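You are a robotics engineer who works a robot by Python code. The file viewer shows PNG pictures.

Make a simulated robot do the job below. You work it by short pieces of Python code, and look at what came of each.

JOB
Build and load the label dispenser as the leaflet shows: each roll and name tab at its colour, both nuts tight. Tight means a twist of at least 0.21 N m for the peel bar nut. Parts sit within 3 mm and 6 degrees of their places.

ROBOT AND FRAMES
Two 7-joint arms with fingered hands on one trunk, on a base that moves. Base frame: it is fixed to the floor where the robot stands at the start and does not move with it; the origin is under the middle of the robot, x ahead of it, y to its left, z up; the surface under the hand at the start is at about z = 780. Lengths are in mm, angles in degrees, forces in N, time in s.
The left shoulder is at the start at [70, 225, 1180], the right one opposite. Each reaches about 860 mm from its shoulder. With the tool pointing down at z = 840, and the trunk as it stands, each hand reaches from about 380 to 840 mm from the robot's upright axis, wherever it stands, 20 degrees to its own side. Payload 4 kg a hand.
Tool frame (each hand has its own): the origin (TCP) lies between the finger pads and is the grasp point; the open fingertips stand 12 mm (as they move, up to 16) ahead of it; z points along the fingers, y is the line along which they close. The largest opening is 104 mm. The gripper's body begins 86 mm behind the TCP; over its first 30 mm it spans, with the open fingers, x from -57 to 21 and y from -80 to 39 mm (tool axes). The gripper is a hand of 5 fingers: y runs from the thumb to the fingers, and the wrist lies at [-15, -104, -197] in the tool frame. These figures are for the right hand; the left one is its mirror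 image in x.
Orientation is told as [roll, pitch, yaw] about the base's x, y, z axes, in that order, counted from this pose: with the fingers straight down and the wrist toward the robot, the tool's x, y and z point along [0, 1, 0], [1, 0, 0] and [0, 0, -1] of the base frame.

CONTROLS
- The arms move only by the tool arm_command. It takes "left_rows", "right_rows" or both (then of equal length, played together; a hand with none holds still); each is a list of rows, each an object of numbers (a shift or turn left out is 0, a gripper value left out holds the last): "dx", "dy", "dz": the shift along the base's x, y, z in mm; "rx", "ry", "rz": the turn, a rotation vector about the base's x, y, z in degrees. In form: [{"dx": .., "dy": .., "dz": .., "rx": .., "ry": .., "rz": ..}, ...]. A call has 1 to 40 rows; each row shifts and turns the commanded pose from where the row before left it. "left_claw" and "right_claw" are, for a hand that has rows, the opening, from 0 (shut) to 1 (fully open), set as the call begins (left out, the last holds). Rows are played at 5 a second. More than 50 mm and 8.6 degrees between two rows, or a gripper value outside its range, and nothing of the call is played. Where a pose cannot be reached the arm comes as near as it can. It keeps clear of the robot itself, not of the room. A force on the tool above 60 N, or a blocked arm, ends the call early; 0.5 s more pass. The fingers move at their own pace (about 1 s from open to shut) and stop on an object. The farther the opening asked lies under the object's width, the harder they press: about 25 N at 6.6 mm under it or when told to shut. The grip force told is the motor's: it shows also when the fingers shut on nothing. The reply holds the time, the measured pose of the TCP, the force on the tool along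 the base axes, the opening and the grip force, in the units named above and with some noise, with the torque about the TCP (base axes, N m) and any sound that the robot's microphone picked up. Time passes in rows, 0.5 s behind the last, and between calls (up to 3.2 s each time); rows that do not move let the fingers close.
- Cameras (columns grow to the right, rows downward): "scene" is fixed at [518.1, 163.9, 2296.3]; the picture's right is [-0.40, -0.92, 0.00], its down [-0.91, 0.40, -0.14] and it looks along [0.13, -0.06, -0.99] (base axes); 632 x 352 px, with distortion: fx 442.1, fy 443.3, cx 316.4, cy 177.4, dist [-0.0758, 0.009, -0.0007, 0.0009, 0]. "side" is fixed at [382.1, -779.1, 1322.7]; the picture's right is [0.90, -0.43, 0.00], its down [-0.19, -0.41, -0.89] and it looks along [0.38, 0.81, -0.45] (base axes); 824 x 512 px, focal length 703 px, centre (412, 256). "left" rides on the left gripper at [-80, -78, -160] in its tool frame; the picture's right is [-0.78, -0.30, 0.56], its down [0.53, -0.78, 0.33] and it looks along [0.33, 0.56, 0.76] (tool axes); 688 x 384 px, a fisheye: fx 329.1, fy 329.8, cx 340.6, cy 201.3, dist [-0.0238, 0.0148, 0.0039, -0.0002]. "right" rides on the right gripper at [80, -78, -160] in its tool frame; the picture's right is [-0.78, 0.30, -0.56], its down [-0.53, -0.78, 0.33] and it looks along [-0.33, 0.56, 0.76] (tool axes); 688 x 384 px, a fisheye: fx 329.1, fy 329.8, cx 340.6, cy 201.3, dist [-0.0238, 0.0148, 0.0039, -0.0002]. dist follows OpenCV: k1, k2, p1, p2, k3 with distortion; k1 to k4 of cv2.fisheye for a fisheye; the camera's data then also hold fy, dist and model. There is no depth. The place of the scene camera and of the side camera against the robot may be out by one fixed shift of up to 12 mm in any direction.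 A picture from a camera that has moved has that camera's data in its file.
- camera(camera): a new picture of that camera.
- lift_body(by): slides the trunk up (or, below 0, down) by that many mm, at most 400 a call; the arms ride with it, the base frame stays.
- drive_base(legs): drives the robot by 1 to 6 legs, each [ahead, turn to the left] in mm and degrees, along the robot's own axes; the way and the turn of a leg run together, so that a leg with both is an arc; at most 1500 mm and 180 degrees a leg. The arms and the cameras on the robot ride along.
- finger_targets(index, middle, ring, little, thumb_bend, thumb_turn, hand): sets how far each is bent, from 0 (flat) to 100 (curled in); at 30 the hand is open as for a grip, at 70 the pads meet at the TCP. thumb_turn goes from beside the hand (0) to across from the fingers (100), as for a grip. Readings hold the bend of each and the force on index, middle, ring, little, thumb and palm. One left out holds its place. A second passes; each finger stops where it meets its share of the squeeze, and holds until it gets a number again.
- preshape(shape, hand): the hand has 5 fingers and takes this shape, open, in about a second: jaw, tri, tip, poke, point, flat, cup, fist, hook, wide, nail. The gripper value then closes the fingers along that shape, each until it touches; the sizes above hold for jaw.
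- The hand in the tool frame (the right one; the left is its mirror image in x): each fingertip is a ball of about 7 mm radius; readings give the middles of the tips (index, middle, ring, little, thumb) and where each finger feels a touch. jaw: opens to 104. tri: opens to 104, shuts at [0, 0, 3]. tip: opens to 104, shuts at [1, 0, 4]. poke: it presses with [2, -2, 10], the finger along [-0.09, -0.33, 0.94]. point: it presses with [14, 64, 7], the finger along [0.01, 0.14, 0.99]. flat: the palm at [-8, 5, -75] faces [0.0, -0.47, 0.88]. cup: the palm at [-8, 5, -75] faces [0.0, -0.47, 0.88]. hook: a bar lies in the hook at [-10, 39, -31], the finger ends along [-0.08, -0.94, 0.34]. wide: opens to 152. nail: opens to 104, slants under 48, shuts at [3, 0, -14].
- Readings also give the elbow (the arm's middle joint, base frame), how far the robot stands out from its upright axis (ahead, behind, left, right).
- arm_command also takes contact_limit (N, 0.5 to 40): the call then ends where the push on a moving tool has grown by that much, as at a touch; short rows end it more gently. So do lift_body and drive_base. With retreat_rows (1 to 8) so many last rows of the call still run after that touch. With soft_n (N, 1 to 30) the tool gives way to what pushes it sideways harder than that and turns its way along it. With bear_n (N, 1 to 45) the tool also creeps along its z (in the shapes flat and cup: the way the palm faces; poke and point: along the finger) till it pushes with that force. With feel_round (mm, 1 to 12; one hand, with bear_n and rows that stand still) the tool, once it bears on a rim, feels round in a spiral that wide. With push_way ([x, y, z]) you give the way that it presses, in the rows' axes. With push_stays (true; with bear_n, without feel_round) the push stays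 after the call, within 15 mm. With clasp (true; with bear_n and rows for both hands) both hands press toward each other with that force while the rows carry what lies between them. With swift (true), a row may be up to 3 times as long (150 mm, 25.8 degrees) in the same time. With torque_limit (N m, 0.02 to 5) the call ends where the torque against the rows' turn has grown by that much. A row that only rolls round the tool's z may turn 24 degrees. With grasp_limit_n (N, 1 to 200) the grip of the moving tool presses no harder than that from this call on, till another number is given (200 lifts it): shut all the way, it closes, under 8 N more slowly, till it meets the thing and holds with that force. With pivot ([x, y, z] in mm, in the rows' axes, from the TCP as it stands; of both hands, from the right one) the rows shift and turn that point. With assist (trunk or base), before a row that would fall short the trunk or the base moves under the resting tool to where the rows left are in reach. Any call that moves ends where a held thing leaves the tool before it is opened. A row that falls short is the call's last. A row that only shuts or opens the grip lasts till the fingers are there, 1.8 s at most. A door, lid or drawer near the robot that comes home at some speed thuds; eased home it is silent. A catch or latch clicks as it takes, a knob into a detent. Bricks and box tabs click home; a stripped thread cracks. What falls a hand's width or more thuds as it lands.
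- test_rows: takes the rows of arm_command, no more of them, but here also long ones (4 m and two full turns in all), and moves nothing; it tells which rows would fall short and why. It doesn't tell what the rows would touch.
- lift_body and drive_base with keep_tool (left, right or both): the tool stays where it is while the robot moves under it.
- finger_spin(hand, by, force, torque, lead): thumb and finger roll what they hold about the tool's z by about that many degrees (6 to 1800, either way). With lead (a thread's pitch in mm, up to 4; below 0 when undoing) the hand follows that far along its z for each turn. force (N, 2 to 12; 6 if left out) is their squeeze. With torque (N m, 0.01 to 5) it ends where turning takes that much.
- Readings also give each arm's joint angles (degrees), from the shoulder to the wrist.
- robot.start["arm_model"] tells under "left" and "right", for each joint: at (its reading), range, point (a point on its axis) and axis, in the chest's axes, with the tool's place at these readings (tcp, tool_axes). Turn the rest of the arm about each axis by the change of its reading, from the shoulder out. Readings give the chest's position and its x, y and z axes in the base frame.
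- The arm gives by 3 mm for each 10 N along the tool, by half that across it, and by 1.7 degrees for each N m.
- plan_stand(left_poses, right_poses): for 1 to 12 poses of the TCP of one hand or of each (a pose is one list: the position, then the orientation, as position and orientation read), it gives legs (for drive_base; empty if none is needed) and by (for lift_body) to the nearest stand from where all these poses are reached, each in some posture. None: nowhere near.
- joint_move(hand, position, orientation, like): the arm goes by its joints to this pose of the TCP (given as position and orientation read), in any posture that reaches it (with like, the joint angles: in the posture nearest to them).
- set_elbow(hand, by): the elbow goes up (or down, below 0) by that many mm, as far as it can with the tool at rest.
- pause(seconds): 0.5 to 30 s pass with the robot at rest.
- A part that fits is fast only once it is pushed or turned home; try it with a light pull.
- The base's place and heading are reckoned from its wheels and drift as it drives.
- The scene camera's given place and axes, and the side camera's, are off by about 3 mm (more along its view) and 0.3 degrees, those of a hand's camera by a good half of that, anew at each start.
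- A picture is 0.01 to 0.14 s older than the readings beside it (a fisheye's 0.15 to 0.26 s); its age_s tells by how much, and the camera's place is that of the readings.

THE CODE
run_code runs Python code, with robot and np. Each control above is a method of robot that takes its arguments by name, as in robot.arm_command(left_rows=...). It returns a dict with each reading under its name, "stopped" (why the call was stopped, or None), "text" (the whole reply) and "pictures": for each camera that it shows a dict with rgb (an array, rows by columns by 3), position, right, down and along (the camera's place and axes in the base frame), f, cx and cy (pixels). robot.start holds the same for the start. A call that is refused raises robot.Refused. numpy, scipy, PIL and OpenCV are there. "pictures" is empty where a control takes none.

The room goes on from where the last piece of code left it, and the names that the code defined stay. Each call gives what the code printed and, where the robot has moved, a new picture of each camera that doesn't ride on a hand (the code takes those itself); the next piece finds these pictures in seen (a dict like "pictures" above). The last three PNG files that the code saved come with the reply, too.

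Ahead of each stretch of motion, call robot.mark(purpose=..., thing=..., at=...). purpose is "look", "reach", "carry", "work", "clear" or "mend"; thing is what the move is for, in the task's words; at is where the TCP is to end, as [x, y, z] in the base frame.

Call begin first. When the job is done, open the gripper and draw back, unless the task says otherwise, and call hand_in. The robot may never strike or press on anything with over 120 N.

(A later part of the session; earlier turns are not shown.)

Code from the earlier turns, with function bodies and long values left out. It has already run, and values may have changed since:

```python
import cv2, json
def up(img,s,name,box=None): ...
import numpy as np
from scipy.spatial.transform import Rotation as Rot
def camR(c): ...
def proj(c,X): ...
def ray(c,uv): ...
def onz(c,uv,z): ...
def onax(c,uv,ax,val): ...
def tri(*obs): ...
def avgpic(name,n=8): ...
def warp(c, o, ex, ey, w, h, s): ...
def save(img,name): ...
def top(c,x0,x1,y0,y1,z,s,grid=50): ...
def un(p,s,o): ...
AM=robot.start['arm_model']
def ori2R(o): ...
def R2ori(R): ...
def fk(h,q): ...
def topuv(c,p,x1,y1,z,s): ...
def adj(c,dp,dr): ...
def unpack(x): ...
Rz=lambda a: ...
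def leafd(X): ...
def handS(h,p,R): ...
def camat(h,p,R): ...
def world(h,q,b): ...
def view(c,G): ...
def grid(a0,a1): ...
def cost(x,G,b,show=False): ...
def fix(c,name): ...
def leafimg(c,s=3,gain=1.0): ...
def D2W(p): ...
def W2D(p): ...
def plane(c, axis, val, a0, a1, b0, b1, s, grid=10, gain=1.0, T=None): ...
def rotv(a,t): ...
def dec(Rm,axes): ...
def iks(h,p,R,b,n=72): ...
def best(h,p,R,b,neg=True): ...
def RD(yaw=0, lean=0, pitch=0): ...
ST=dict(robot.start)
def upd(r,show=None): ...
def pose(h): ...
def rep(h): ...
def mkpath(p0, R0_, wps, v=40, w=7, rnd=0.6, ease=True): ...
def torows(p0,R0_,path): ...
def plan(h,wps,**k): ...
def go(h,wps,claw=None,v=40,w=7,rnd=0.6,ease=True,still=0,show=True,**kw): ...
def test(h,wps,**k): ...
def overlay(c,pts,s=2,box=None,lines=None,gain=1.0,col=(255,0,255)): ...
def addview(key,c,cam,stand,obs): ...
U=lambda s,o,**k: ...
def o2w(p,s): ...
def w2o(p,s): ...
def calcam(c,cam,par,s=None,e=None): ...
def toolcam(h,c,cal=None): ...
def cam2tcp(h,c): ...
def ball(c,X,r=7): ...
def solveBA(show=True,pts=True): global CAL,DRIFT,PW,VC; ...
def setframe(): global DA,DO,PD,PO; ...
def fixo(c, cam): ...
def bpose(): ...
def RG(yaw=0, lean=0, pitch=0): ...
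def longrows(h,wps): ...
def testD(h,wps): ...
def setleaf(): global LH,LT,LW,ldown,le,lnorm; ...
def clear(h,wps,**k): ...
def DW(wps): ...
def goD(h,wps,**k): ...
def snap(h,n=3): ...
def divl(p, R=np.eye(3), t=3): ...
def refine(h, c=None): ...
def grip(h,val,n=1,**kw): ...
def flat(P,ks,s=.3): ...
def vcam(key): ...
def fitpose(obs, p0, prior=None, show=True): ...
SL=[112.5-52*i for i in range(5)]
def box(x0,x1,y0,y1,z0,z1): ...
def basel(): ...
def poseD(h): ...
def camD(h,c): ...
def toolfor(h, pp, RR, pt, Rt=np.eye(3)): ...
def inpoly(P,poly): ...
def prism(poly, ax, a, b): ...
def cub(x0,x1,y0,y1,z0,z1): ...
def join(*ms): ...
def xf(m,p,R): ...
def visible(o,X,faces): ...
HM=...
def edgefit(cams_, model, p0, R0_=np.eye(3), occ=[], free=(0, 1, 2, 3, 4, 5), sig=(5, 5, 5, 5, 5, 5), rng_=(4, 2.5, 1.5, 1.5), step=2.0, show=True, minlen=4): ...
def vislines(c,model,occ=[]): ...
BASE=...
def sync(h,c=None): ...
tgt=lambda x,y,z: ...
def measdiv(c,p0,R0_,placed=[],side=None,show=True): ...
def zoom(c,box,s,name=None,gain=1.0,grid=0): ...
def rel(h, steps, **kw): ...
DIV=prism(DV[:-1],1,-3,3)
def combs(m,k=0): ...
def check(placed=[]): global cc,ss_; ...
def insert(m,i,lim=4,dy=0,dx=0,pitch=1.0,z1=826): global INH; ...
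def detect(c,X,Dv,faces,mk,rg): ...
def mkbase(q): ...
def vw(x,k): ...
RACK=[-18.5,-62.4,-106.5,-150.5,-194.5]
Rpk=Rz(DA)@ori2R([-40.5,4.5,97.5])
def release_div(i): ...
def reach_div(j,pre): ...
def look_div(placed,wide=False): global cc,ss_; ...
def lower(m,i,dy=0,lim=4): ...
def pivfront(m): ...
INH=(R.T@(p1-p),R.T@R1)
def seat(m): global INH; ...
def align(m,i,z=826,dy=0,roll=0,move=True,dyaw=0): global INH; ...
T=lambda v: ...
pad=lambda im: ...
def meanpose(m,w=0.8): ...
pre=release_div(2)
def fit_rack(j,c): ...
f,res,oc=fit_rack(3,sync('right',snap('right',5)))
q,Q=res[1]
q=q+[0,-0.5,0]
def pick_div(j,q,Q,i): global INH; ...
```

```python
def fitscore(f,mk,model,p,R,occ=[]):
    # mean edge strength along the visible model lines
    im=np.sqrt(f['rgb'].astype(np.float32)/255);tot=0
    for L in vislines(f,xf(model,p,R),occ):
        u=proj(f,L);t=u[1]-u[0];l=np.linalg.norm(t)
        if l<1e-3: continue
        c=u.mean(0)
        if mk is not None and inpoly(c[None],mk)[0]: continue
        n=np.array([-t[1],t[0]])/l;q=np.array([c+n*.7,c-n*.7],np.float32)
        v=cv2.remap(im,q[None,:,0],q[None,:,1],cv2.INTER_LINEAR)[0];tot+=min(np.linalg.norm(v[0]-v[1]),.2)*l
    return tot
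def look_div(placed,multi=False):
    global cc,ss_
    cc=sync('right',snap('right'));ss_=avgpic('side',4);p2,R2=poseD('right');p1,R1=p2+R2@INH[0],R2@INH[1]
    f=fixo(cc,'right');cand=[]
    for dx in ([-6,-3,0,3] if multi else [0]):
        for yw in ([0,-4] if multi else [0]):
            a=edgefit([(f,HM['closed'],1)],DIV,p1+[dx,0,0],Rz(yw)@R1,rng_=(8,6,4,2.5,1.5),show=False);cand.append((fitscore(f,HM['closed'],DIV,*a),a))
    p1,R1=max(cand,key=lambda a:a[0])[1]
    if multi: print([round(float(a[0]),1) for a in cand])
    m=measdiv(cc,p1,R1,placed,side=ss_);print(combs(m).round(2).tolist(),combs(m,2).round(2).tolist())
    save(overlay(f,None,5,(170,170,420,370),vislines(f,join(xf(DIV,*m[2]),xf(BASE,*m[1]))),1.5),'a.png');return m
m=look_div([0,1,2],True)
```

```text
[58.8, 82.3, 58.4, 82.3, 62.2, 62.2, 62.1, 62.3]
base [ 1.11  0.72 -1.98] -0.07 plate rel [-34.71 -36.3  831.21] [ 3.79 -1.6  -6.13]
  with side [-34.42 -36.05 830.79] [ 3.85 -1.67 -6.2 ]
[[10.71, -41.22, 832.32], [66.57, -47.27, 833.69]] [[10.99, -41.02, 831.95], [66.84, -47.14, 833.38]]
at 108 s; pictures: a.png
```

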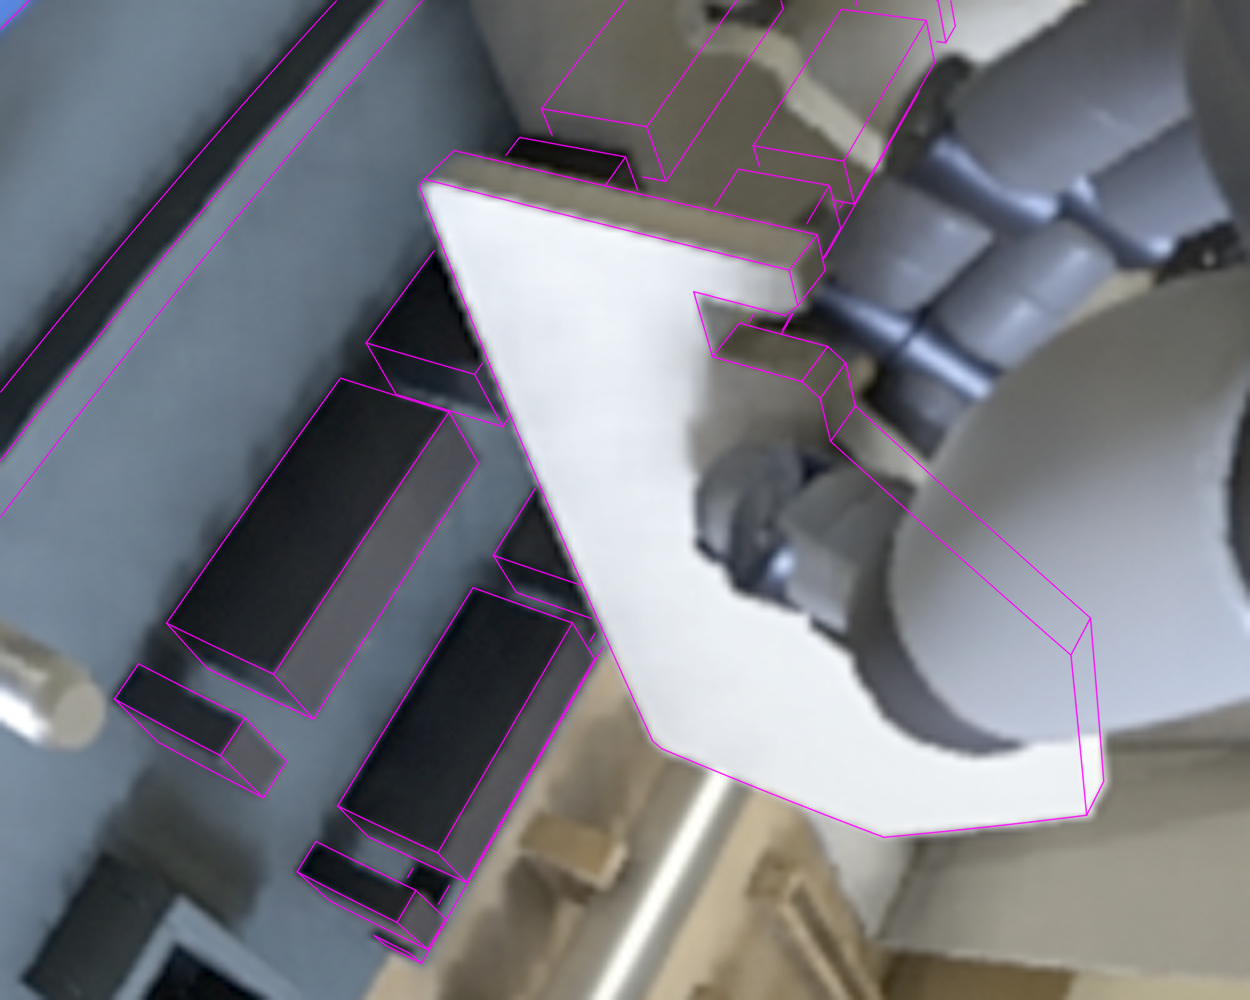

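```python
align(m,3,z=826.5); m=look_div([0,1,2])
```

```text
corr [ 0.89 -0.2  -4.6 ] [-3.99  0.45  6.16]
t 109.8 right D [ -3.83 -44.17 877.2 ] ori [-38.6    8.   103.94] F [-0.15  0.33 -0.8 ] M [-0.02 -0.01 -0.01] w 0.7 gf 25.3 ff [14.9, 5.0, 3.2, 0.0, 23.2, 0.0] 
   q [42.6, 82.0, -120.2, 125.2, -52.8, -39.7, 55.1] elb [649.4, -227.1, 1292.7] stopped None
base [0.41 1.59 0.31] -0.14 plate rel [-36.09 -45.99 827.48] [-1.85  0.3   1.57]
  with side [-37.53 -47.45 829.45] [-2.48  0.71  1.89]
[[9.6, -44.75, 827.22], [65.77, -43.21, 826.9]] [[8.14, -45.96, 828.85], [64.3, -44.12, 828.11]]
at 110 s; pictures: scene, side, a.png
```

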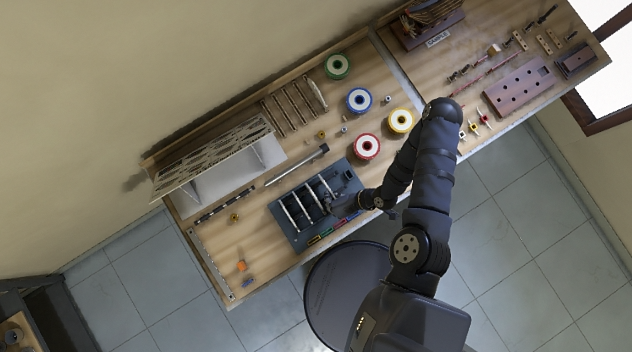

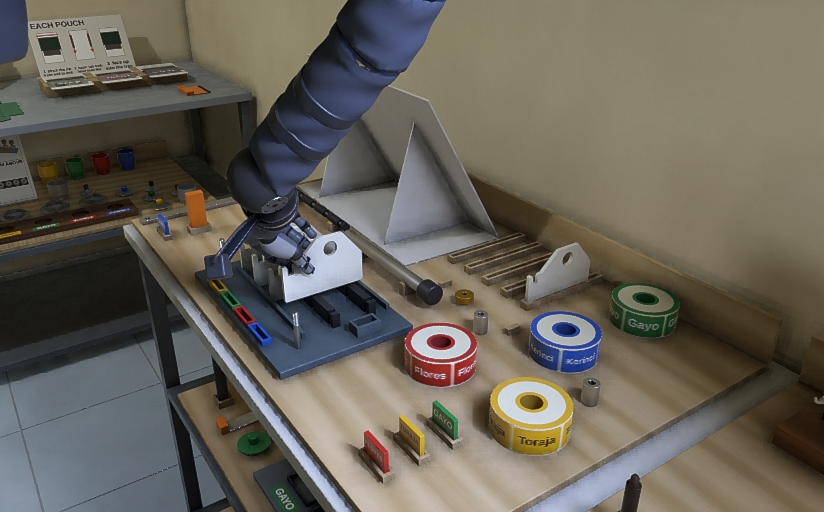

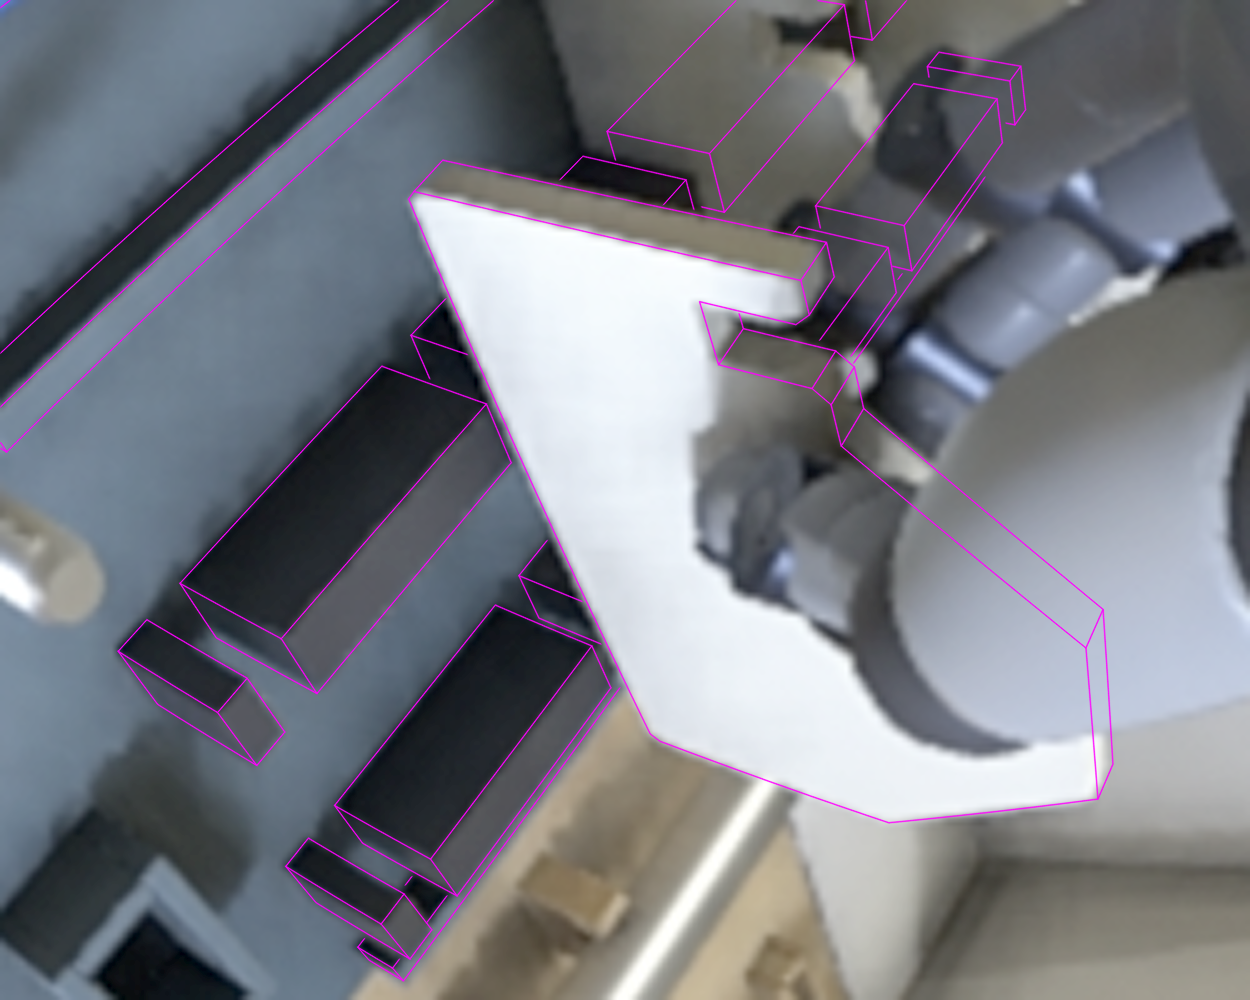

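```python
align(m,3,z=825.8); m=look_div([0,1,2])
```

```text
corr [ 1.26  1.41 -2.55] [ 2.53 -0.86 -1.81]
t 110.7 right D [ -2.34 -42.38 875.3 ] ori [-40.4    6.1  101.84] F [-0.69 -0.5  -0.8 ] M [0.01 0.04 0.02] w 0.5 gf 25.5 ff [15.4, 5.2, 3.5, 0.0, 24.2, 0.0] 
   q [40.6, 80.4, -120.2, 124.0, -56.9, -43.8, 59.5] elb [648.6, -221.7, 1282.5] stopped None
base [ 0.02  1.17 -0.04] -0.07 plate rel [-35.48 -41.01 824.6 ] [ 0.45 -1.14 -0.33]
  with side [-35.38 -41.03 824.63] [ 0.26 -1.12 -0.33]
[[10.21, -41.27, 825.5], [66.4, -41.6, 826.61]] [[10.31, -41.3, 825.52], [66.5, -41.63, 826.62]]
at 111 s; pictures: scene, side, a.png
```

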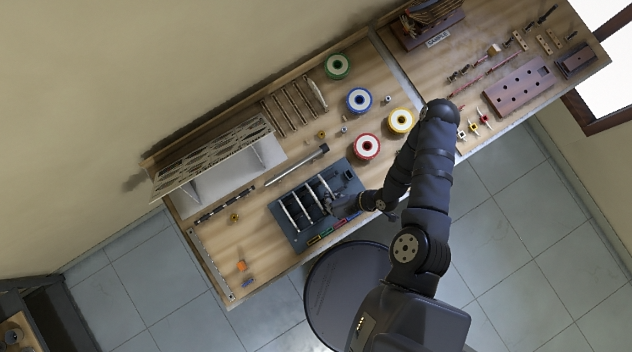

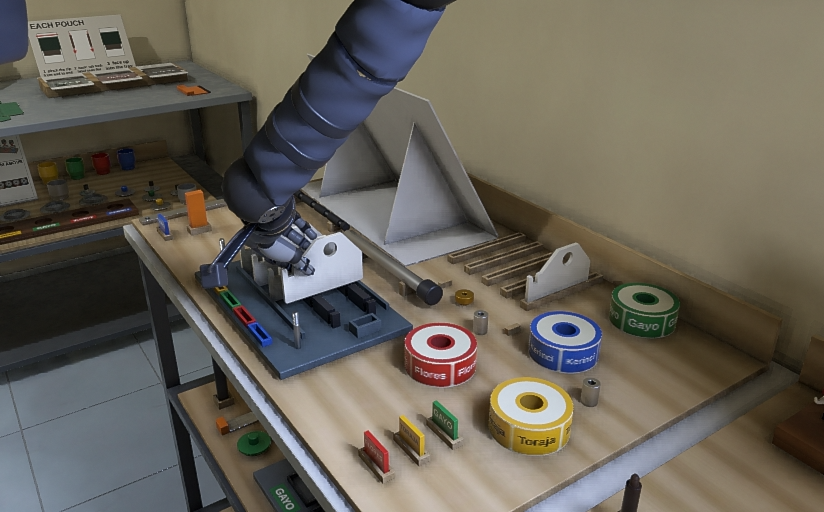

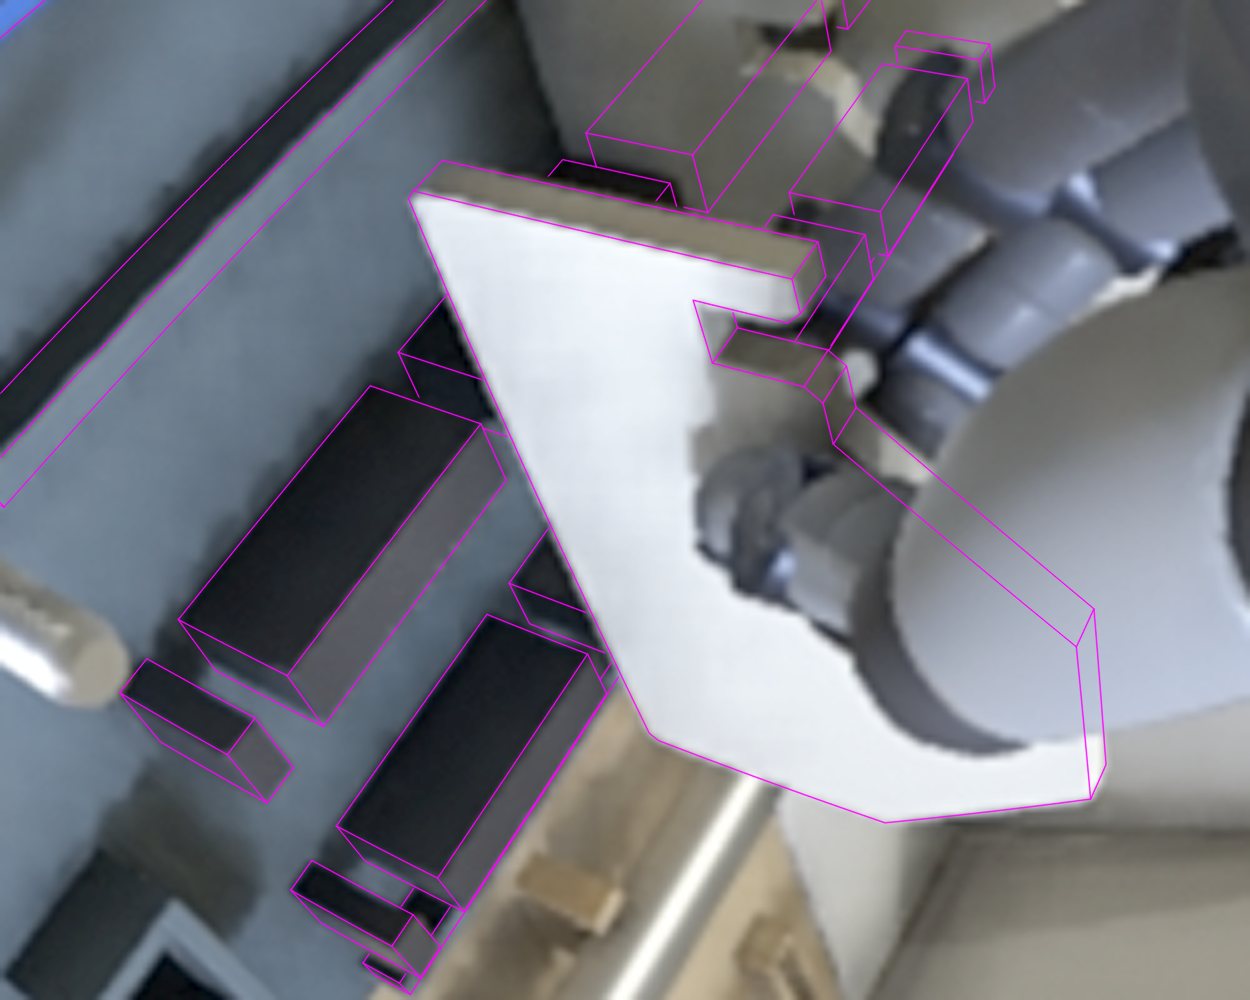

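```python
r=rel('right',[(0.3,-0.6,-0.5,0,0,0.2)]+[(0,-0.15,0)]*8+[(0,0,0)],bear_n=1.5,push_way=[0,0,-1],pivot=pivfront(m))
m=look_div([0,1,2])
```

```text
t 112.9 right D [ -3.48 -43.22 869.8 ] ori [-40.4    6.1  101.94] F [-0.28  0.15 -0.3 ] M [0.01 0.01 0.03] w 0.4 gf 25.4 ff [13.9, 5.4, 3.3, 0.0, 22.7, 0.0] 
   q [40.2, 79.9, -120.2, 123.2, -57.6, -44.1, 60.2] elb [646.8, -220.1, 1281.2] stopped None
base [ 1.66  0.3  -0.66] -0.13 plate rel [-34.41 -41.16 820.91] [ 0.82 -1.68 -0.79]
  with side [-34.03 -40.85 820.62] [ 0.82 -1.72 -0.92]
[[11.27, -41.81, 822.25], [67.44, -42.6, 823.89]] [[11.64, -41.59, 821.99], [67.81, -42.5, 823.68]]
at 113 s; pictures: scene, side, a.png
```

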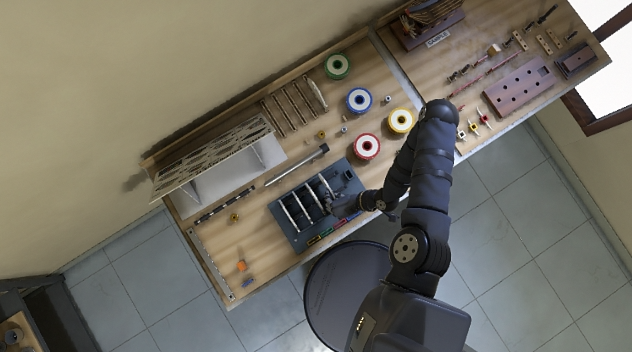

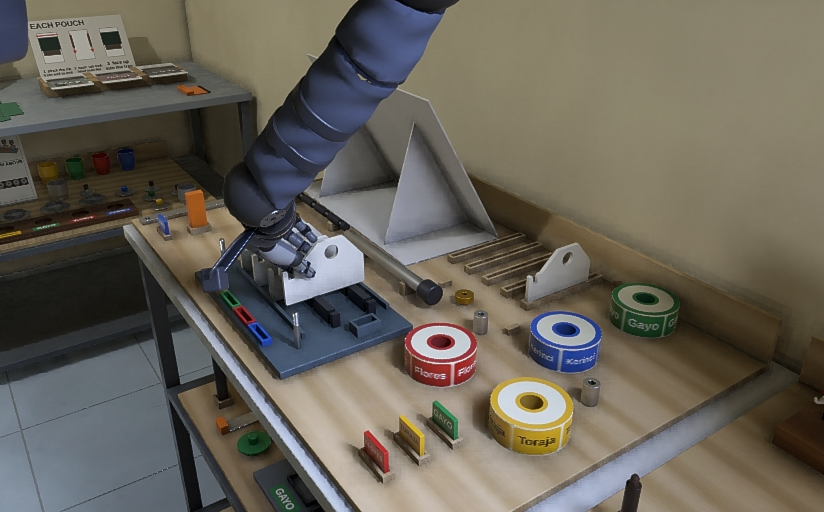

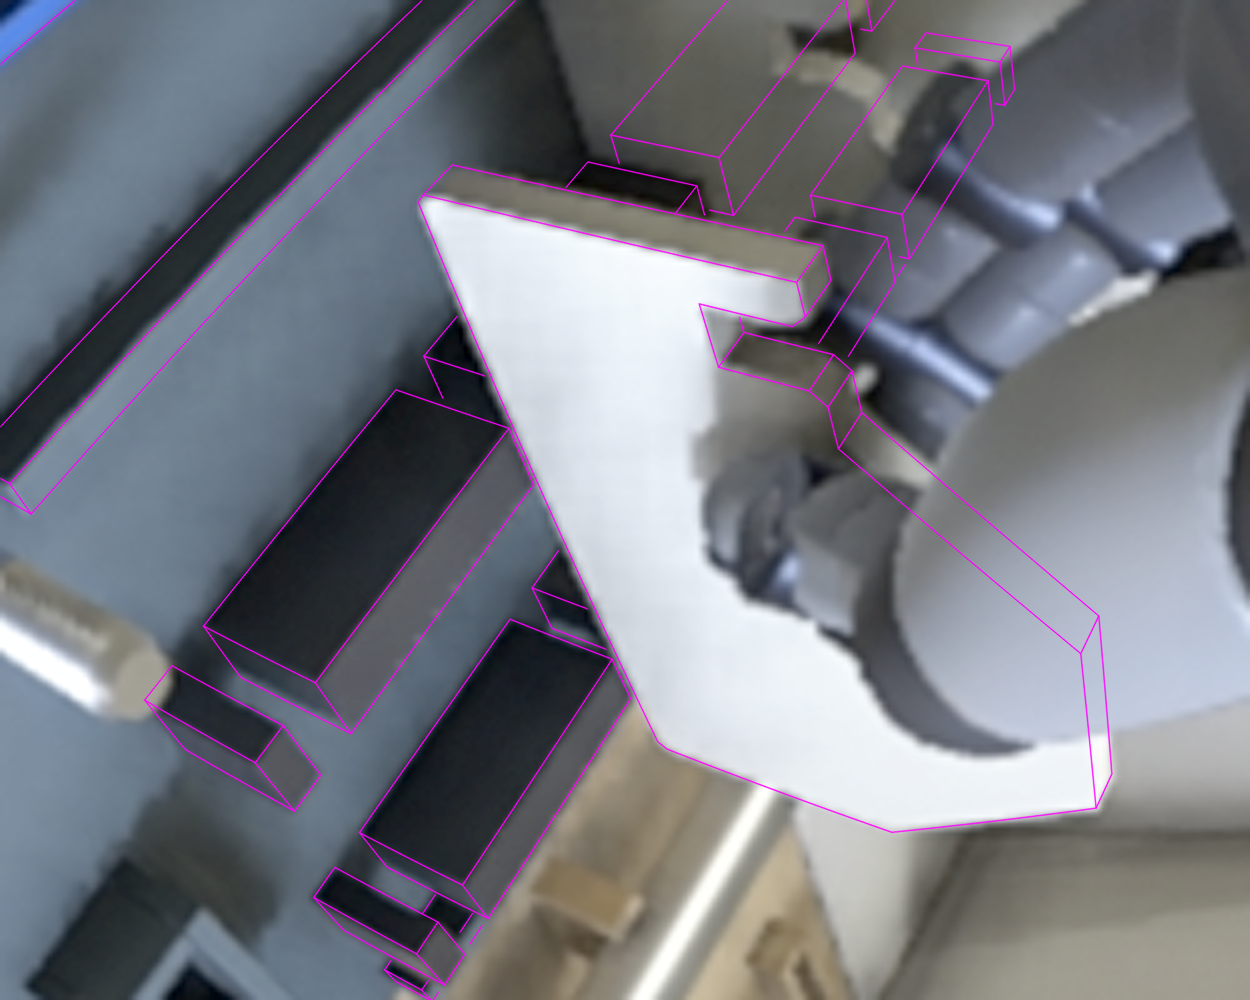

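```python
seat(m); m=look_div([0,1,2])
```

```text
t 115.6 right D [ -2.79 -43.33 849.2 ] ori [-39.1    6.7  102.84] F [-0.64 -0.2   0.7 ] M [ 0.03  0.01 -0.04] w 0.4 gf 24.8 ff [15.5, 5.2, 3.2, 0.0, 23.7, 0.1] 
   q [39.1, 77.1, -119.5, 119.6, -57.3, -42.8, 61.5] elb [652.6, -210.6, 1270.5] stopped stopped in row 11 (right hand): the force on the tool changed by as much as was asked; the commanded pose now lies on the row's line, as far along as the tool got
meanF [-1.11  0.34  0.14]
base [ 0.42  0.56 -0.31] -0.11 plate rel [-34.2  -41.4  800.59] [-0.4  -0.92 -0.29]
  with side [-34.27 -41.54 800.81] [-0.58 -0.91 -0.3 ]
[[11.49, -41.63, 801.33], [67.68, -41.91, 802.23]] [[11.43, -41.77, 801.54], [67.62, -42.05, 802.44]]
at 116 s; pictures: scene, side, a.png
```

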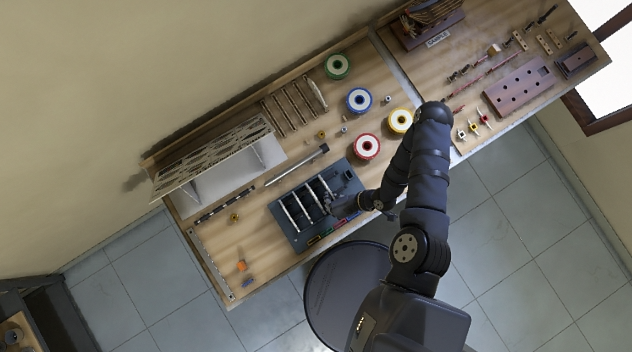

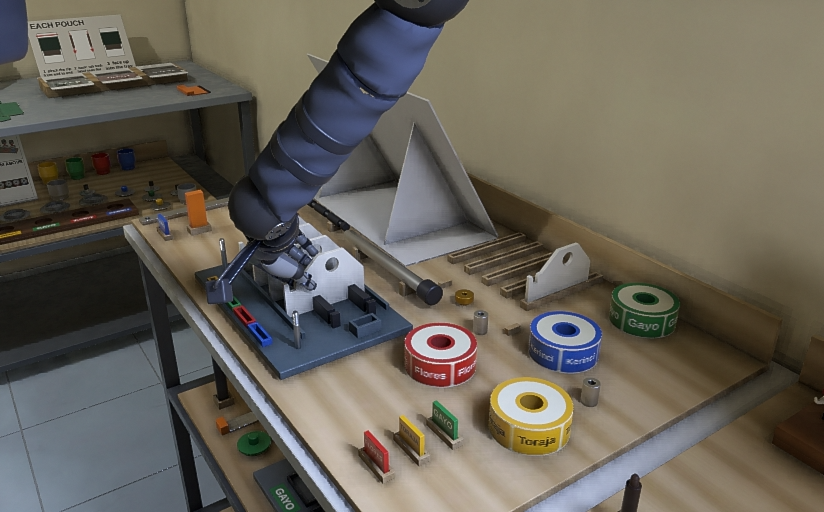

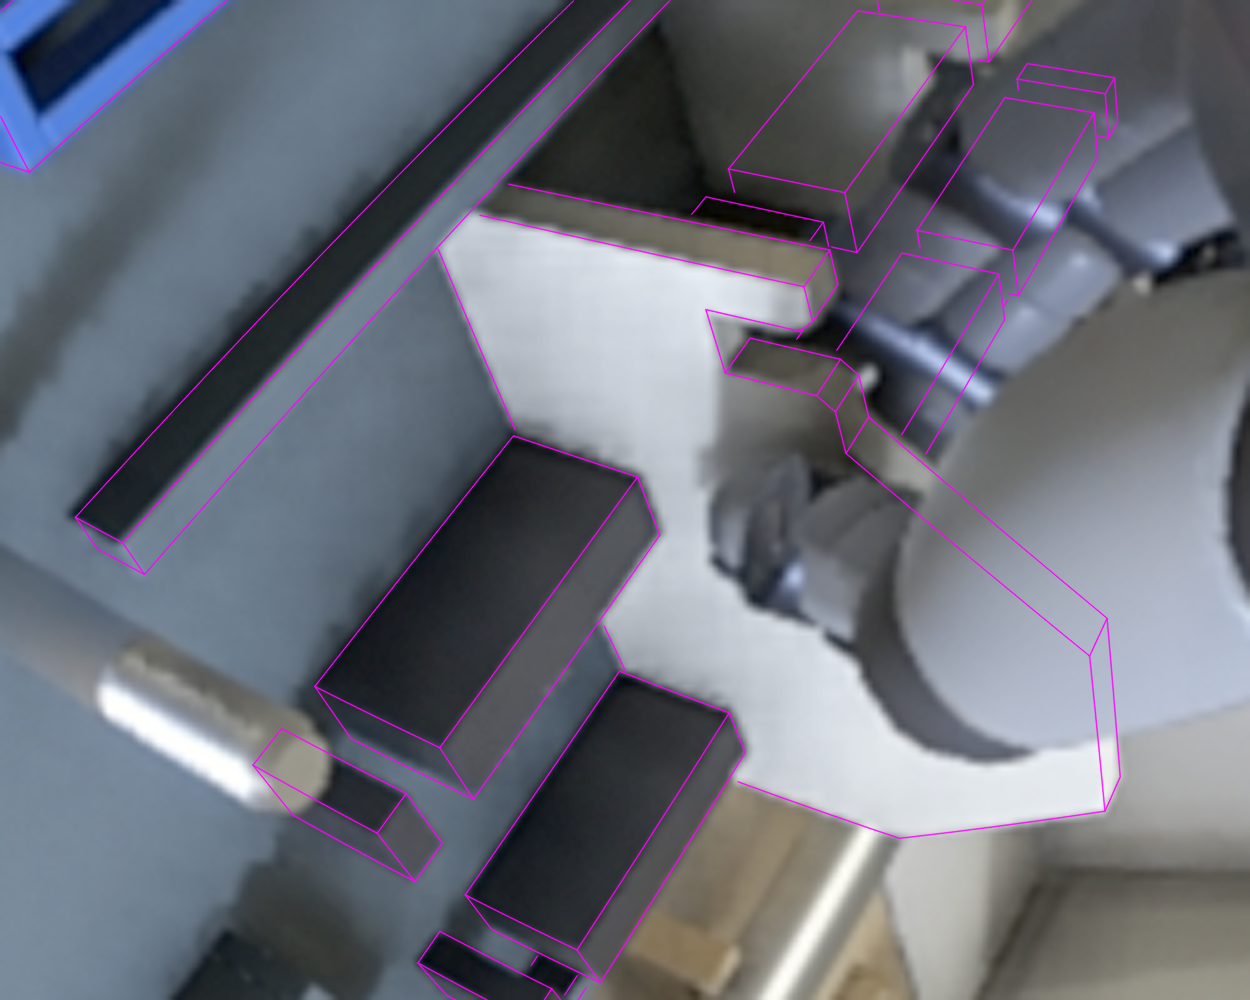

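```python
def reach_div(j,pre):
    robot.mark(purpose='reach',thing='divider %d'%(j+1),at=D2W([300,RACK[j],836]).round().tolist())
    wp=pre+[([130,RACK[j]*.7,915],Rpk),([262,RACK[j]+1.5,884],Rpk)]
    test('right',DW(wp));goD('right',wp,still=2)
    f,res,oc=fit_rack(j,sync('right',snap('right',5)));q,Q=max(res,key=lambda a:fitscore(f,HM['closed'],DIV,*a,oc))
    save(overlay(f,None,5,(150,190,410,384),vislines(f,xf(DIV,q,Q),oc)),'a.png');return q,Q
print(AM['right']['range'])
# stud in the tool frame for slot 5
p,R=poseD('right');print('stud top in tool',(np.array([-55.9,-118.3,858.6])-(p+[-3,-52,0]))@R)
pre=release_div(3); q,Q=reach_div(4,pre)
testD('right',[(q+Q@[28,-0.3,47],Rpk),(q+[28,0,65],Rpk),(q+[-7,0,102],Rpk),([110,-150,897],Rpk),([-7,-95,880],Rpk),([-7,-95,849],Rpk)])
```

```text
[[-66.0, 170.0], [-23.0, 147.0], [-147.0, 147.0], [2.0, 144.0], [-164.0, 164.0], [-115.0, 115.0], [-172.0, 172.0]]
stud top in tool [ 34.29 -14.13 -39.79]
t 117.5 right D [ -2.97 -41.27 848.9 ] ori [-39.     6.8  102.84] F [-0.08  0.11 -0.9 ] M [0. 0. 0.] w 16.8 gf 0.0 ff [0.0, 0.0, 0.0, 0.0, 0.1, 0.0] 
   q [39.1, 77.1, -119.5, 119.5, -57.4, -42.7, 61.5] elb [652.7, -211.9, 1272.1] stopped None
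  tips [[5.2, 14.8, 4.0], [-11.8, 15.0, 3.6], [-26.8, 14.3, 0.1], [-41.4, 18.7, -11.6], [0.2, -15.6, 3.5]]
every row is in reach
right fingertips at the last pose, as now bent (base frame): [[886.0, -42.0, 877.0], [899.0, -37.0, 888.0], [907.0, -33.0, 901.0], [910.0, -28.0, 920.0], [899.0, -70.0, 884.0]]
t 120.5 right D [ 261.78 -194.57  885.2 ] ori [-40.7    4.4   97.44] F [-0.69 -0.5   0.5 ] M [-0.01 -0.01  0.05] w 16.8 gf 0.1 ff [0.0, 0.1, 0.0, 0.0, 0.0, 0.1] 
   q [41.8, 85.6, -101.6, 75.0, -141.5, -29.2, 162.4] elb [646.0, -236.8, 1312.3] stopped None
fit [ 270.   -192.64  789.3 ] rot [0.18 0.   0.  ] d [0.5  1.86 0.   0.18 0.   0.  ] n [162] mad 0.53
fit [ 270.02 -192.62  789.3 ] rot [0.18 0.   0.  ] d [2.52 1.88 0.   0.18 0.   0.  ] n [163] mad 0.53
fit [ 270.01 -192.61  789.3 ] rot [0.2 0.  0. ] d [1.01 3.89 0.   0.2  0.   0.  ] n [162] mad 0.53
fit [ 270.04 -192.6   789.3 ] rot [0.2 0.  0. ] d [3.04 3.9  0.   0.2  0.   0.  ] n [163] mad 0.53
every row is in reach
at 121 s; pictures: scene, side, a.png
```

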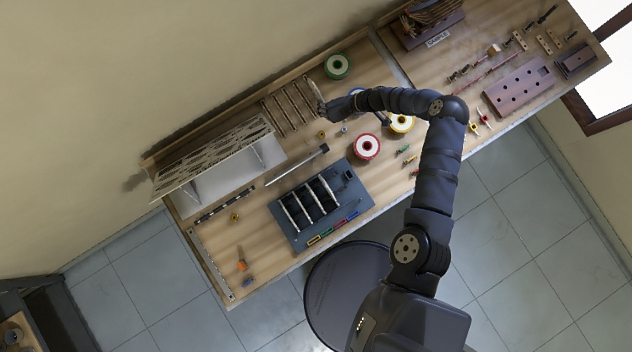

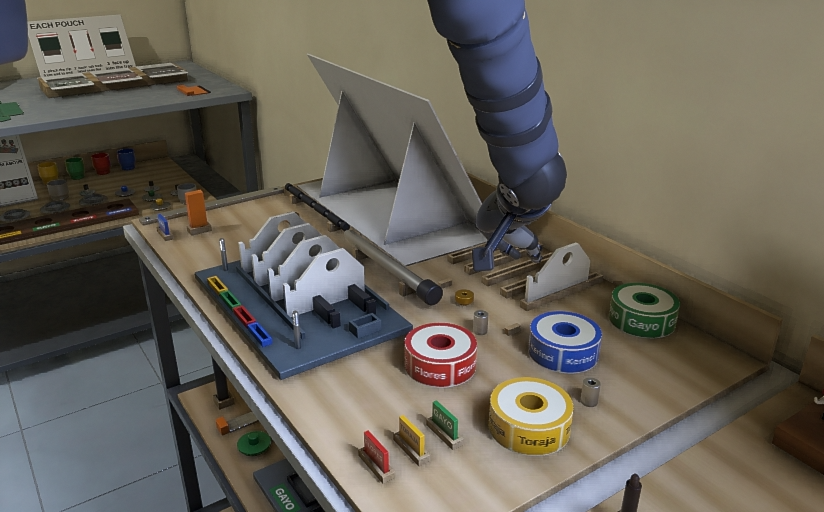

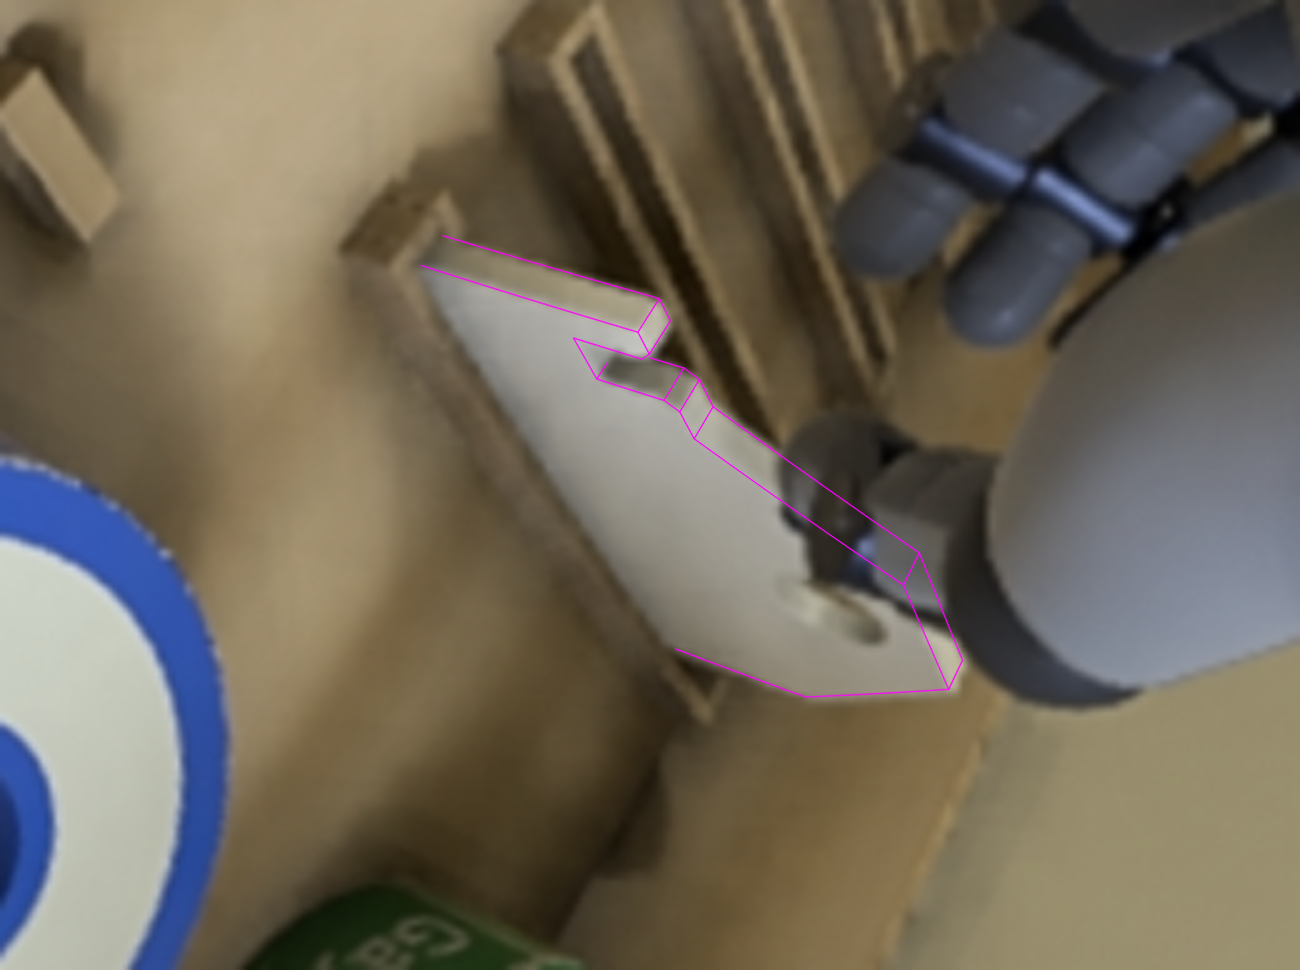

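```python
pick_div(4,q,Q,4); m=look_div([0,1,2,3],True)
```

```text
t 123.0 right D [ 300.08 -193.66  835.6 ] ori [-40.7    4.4   97.44] F [ 0.18 -0.13  1.  ] M [-0.   -0.01  0.05] w 2.8 gf 25.3 ff [10.0, 3.4, 2.2, 0.0, 15.4, 0.0] 
   q [43.3, 72.2, -108.6, 54.2, -139.3, -37.4, 166.7] elb [666.2, -184.4, 1255.7] stopped None
  tips [[5.9, 7.7, 3.6], [-11.6, 5.8, 3.1], [-28.0, 3.8, 1.8], [-42.0, 4.1, -12.0], [1.7, -8.0, 1.4]]
t 126.0 right D [ -6.75 -94.12 880.2 ] ori [-40.7    4.4   97.44] F [ 1.1   0.54 -0.5 ] M [ 0.01 -0.03  0.02] w 0.6 gf 24.6 ff [16.2, 5.2, 3.2, 0.0, 24.6, 0.0] 
   q [33.4, 86.1, -119.0, 122.9, -69.0, -46.9, 71.7] elb [635.9, -243.6, 1311.7] stopped None
[[9.4, 2.9, 4.5], [-10.7, 0.5, 2.9], [-27.3, -0.6, -0.7], None, [1.3, -2.5, 2.9]]
[81.6, 81.6, 81.7, 81.6, 62.0, 62.2, 62.0, 62.0]
base [0.13 0.74 0.14] -0.14 plate rel [-38.32 -91.29 831.61] [-2.07  2.46 -5.75]
  with side [-39.9  -92.55 833.09] [-2.53  2.82 -5.42]
[[7.11, -95.91, 829.74], [62.97, -101.58, 827.43]] [[5.54, -96.91, 830.94], [61.42, -102.27, 828.3]]
at 126 s; pictures: scene, side, a.png
```

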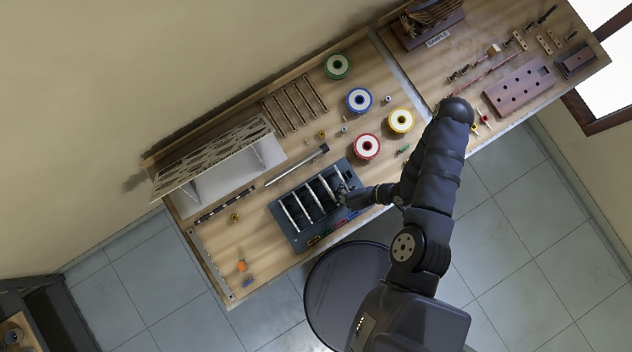

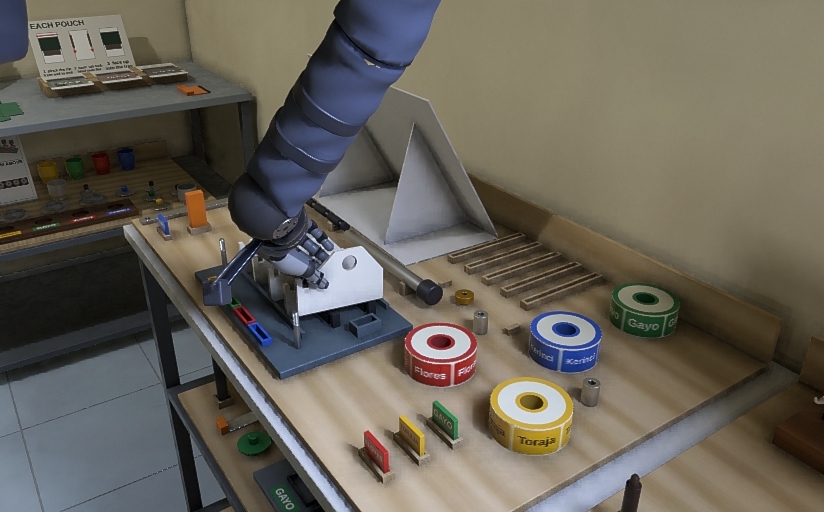

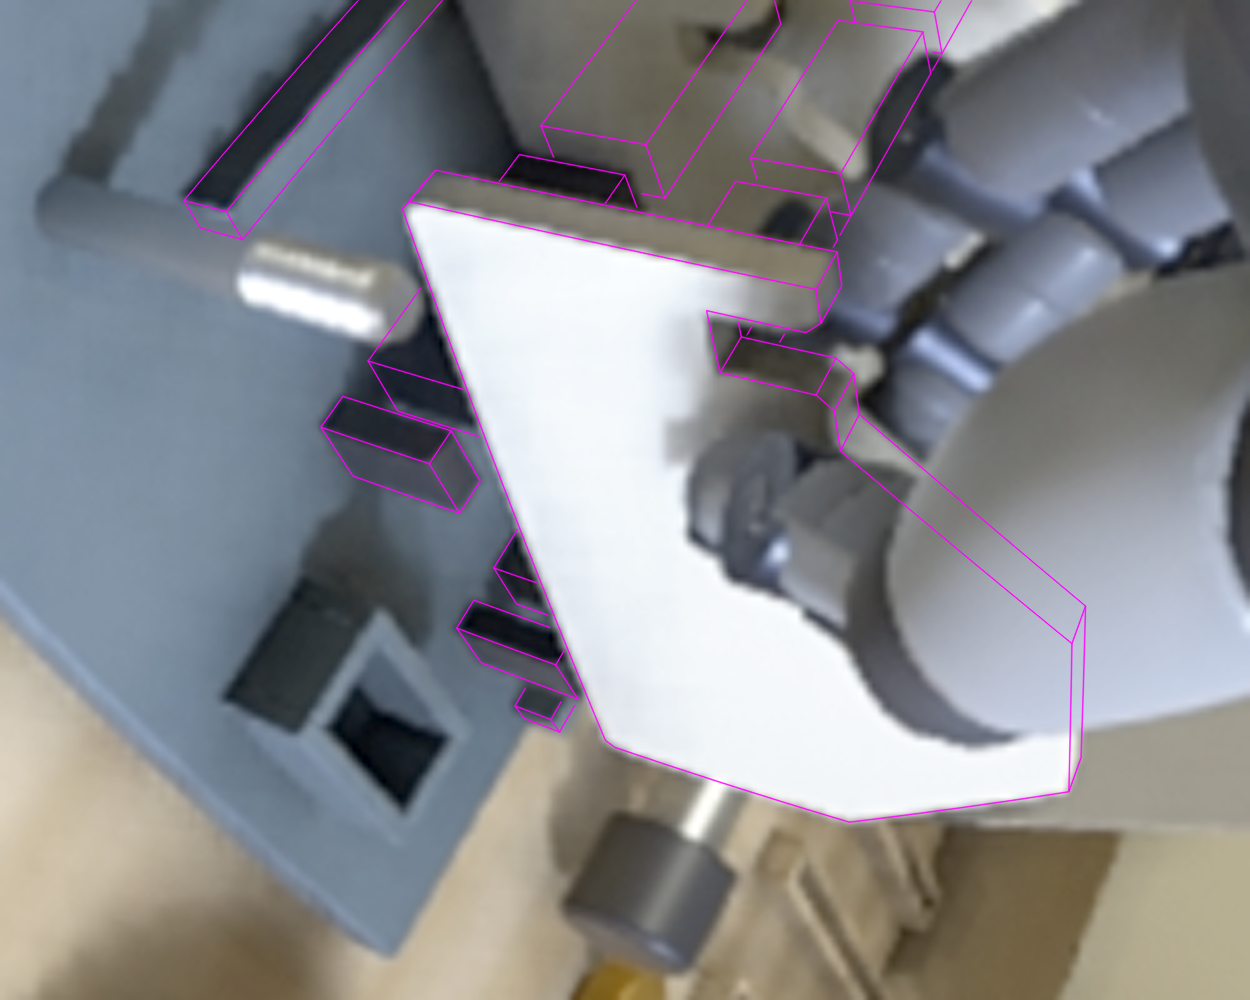

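```python
def meanpose(m,w=0.5):
    return m[0][0]*(1-w)+m[2][0]*w,Rot.from_matrix([m[0][1],m[2][1]]).mean([1-w,w]).as_matrix()
BY=1.7;BW=-0.1;BP=-0.8
save_c5=cc
align(m,4,z=825.8); m=look_div([0,1,2,3])
```

```text
corr [ 1.46 -1.02 -4.93] [ 2.75 -3.06  5.5 ]
t 127.3 right D [ -4.39 -95.2  874.6 ] ori [-44.3    2.9  102.54] F [-0.4  -1.25 -1.5 ] M [ 0.01 -0.    0.  ] w 0.6 gf 24.8 ff [16.0, 5.0, 3.9, 0.0, 25.0, 0.1] 
   q [32.1, 85.2, -119.7, 118.4, -79.9, -48.1, 77.0] elb [636.5, -242.4, 1305.0] stopped None
base [0.89 0.91 1.49] -0.2 plate rel [-33.78 -97.12 824.75] [-0.62 -0.76  1.22]
  with side [-34.2  -97.81 826.13] [-1.5  -0.39  1.25]
[[11.91, -96.14, 825.35], [68.09, -94.94, 826.09]] [[11.49, -96.81, 826.43], [67.68, -95.58, 826.8]]
at 127 s; pictures: scene, side, a.png
```

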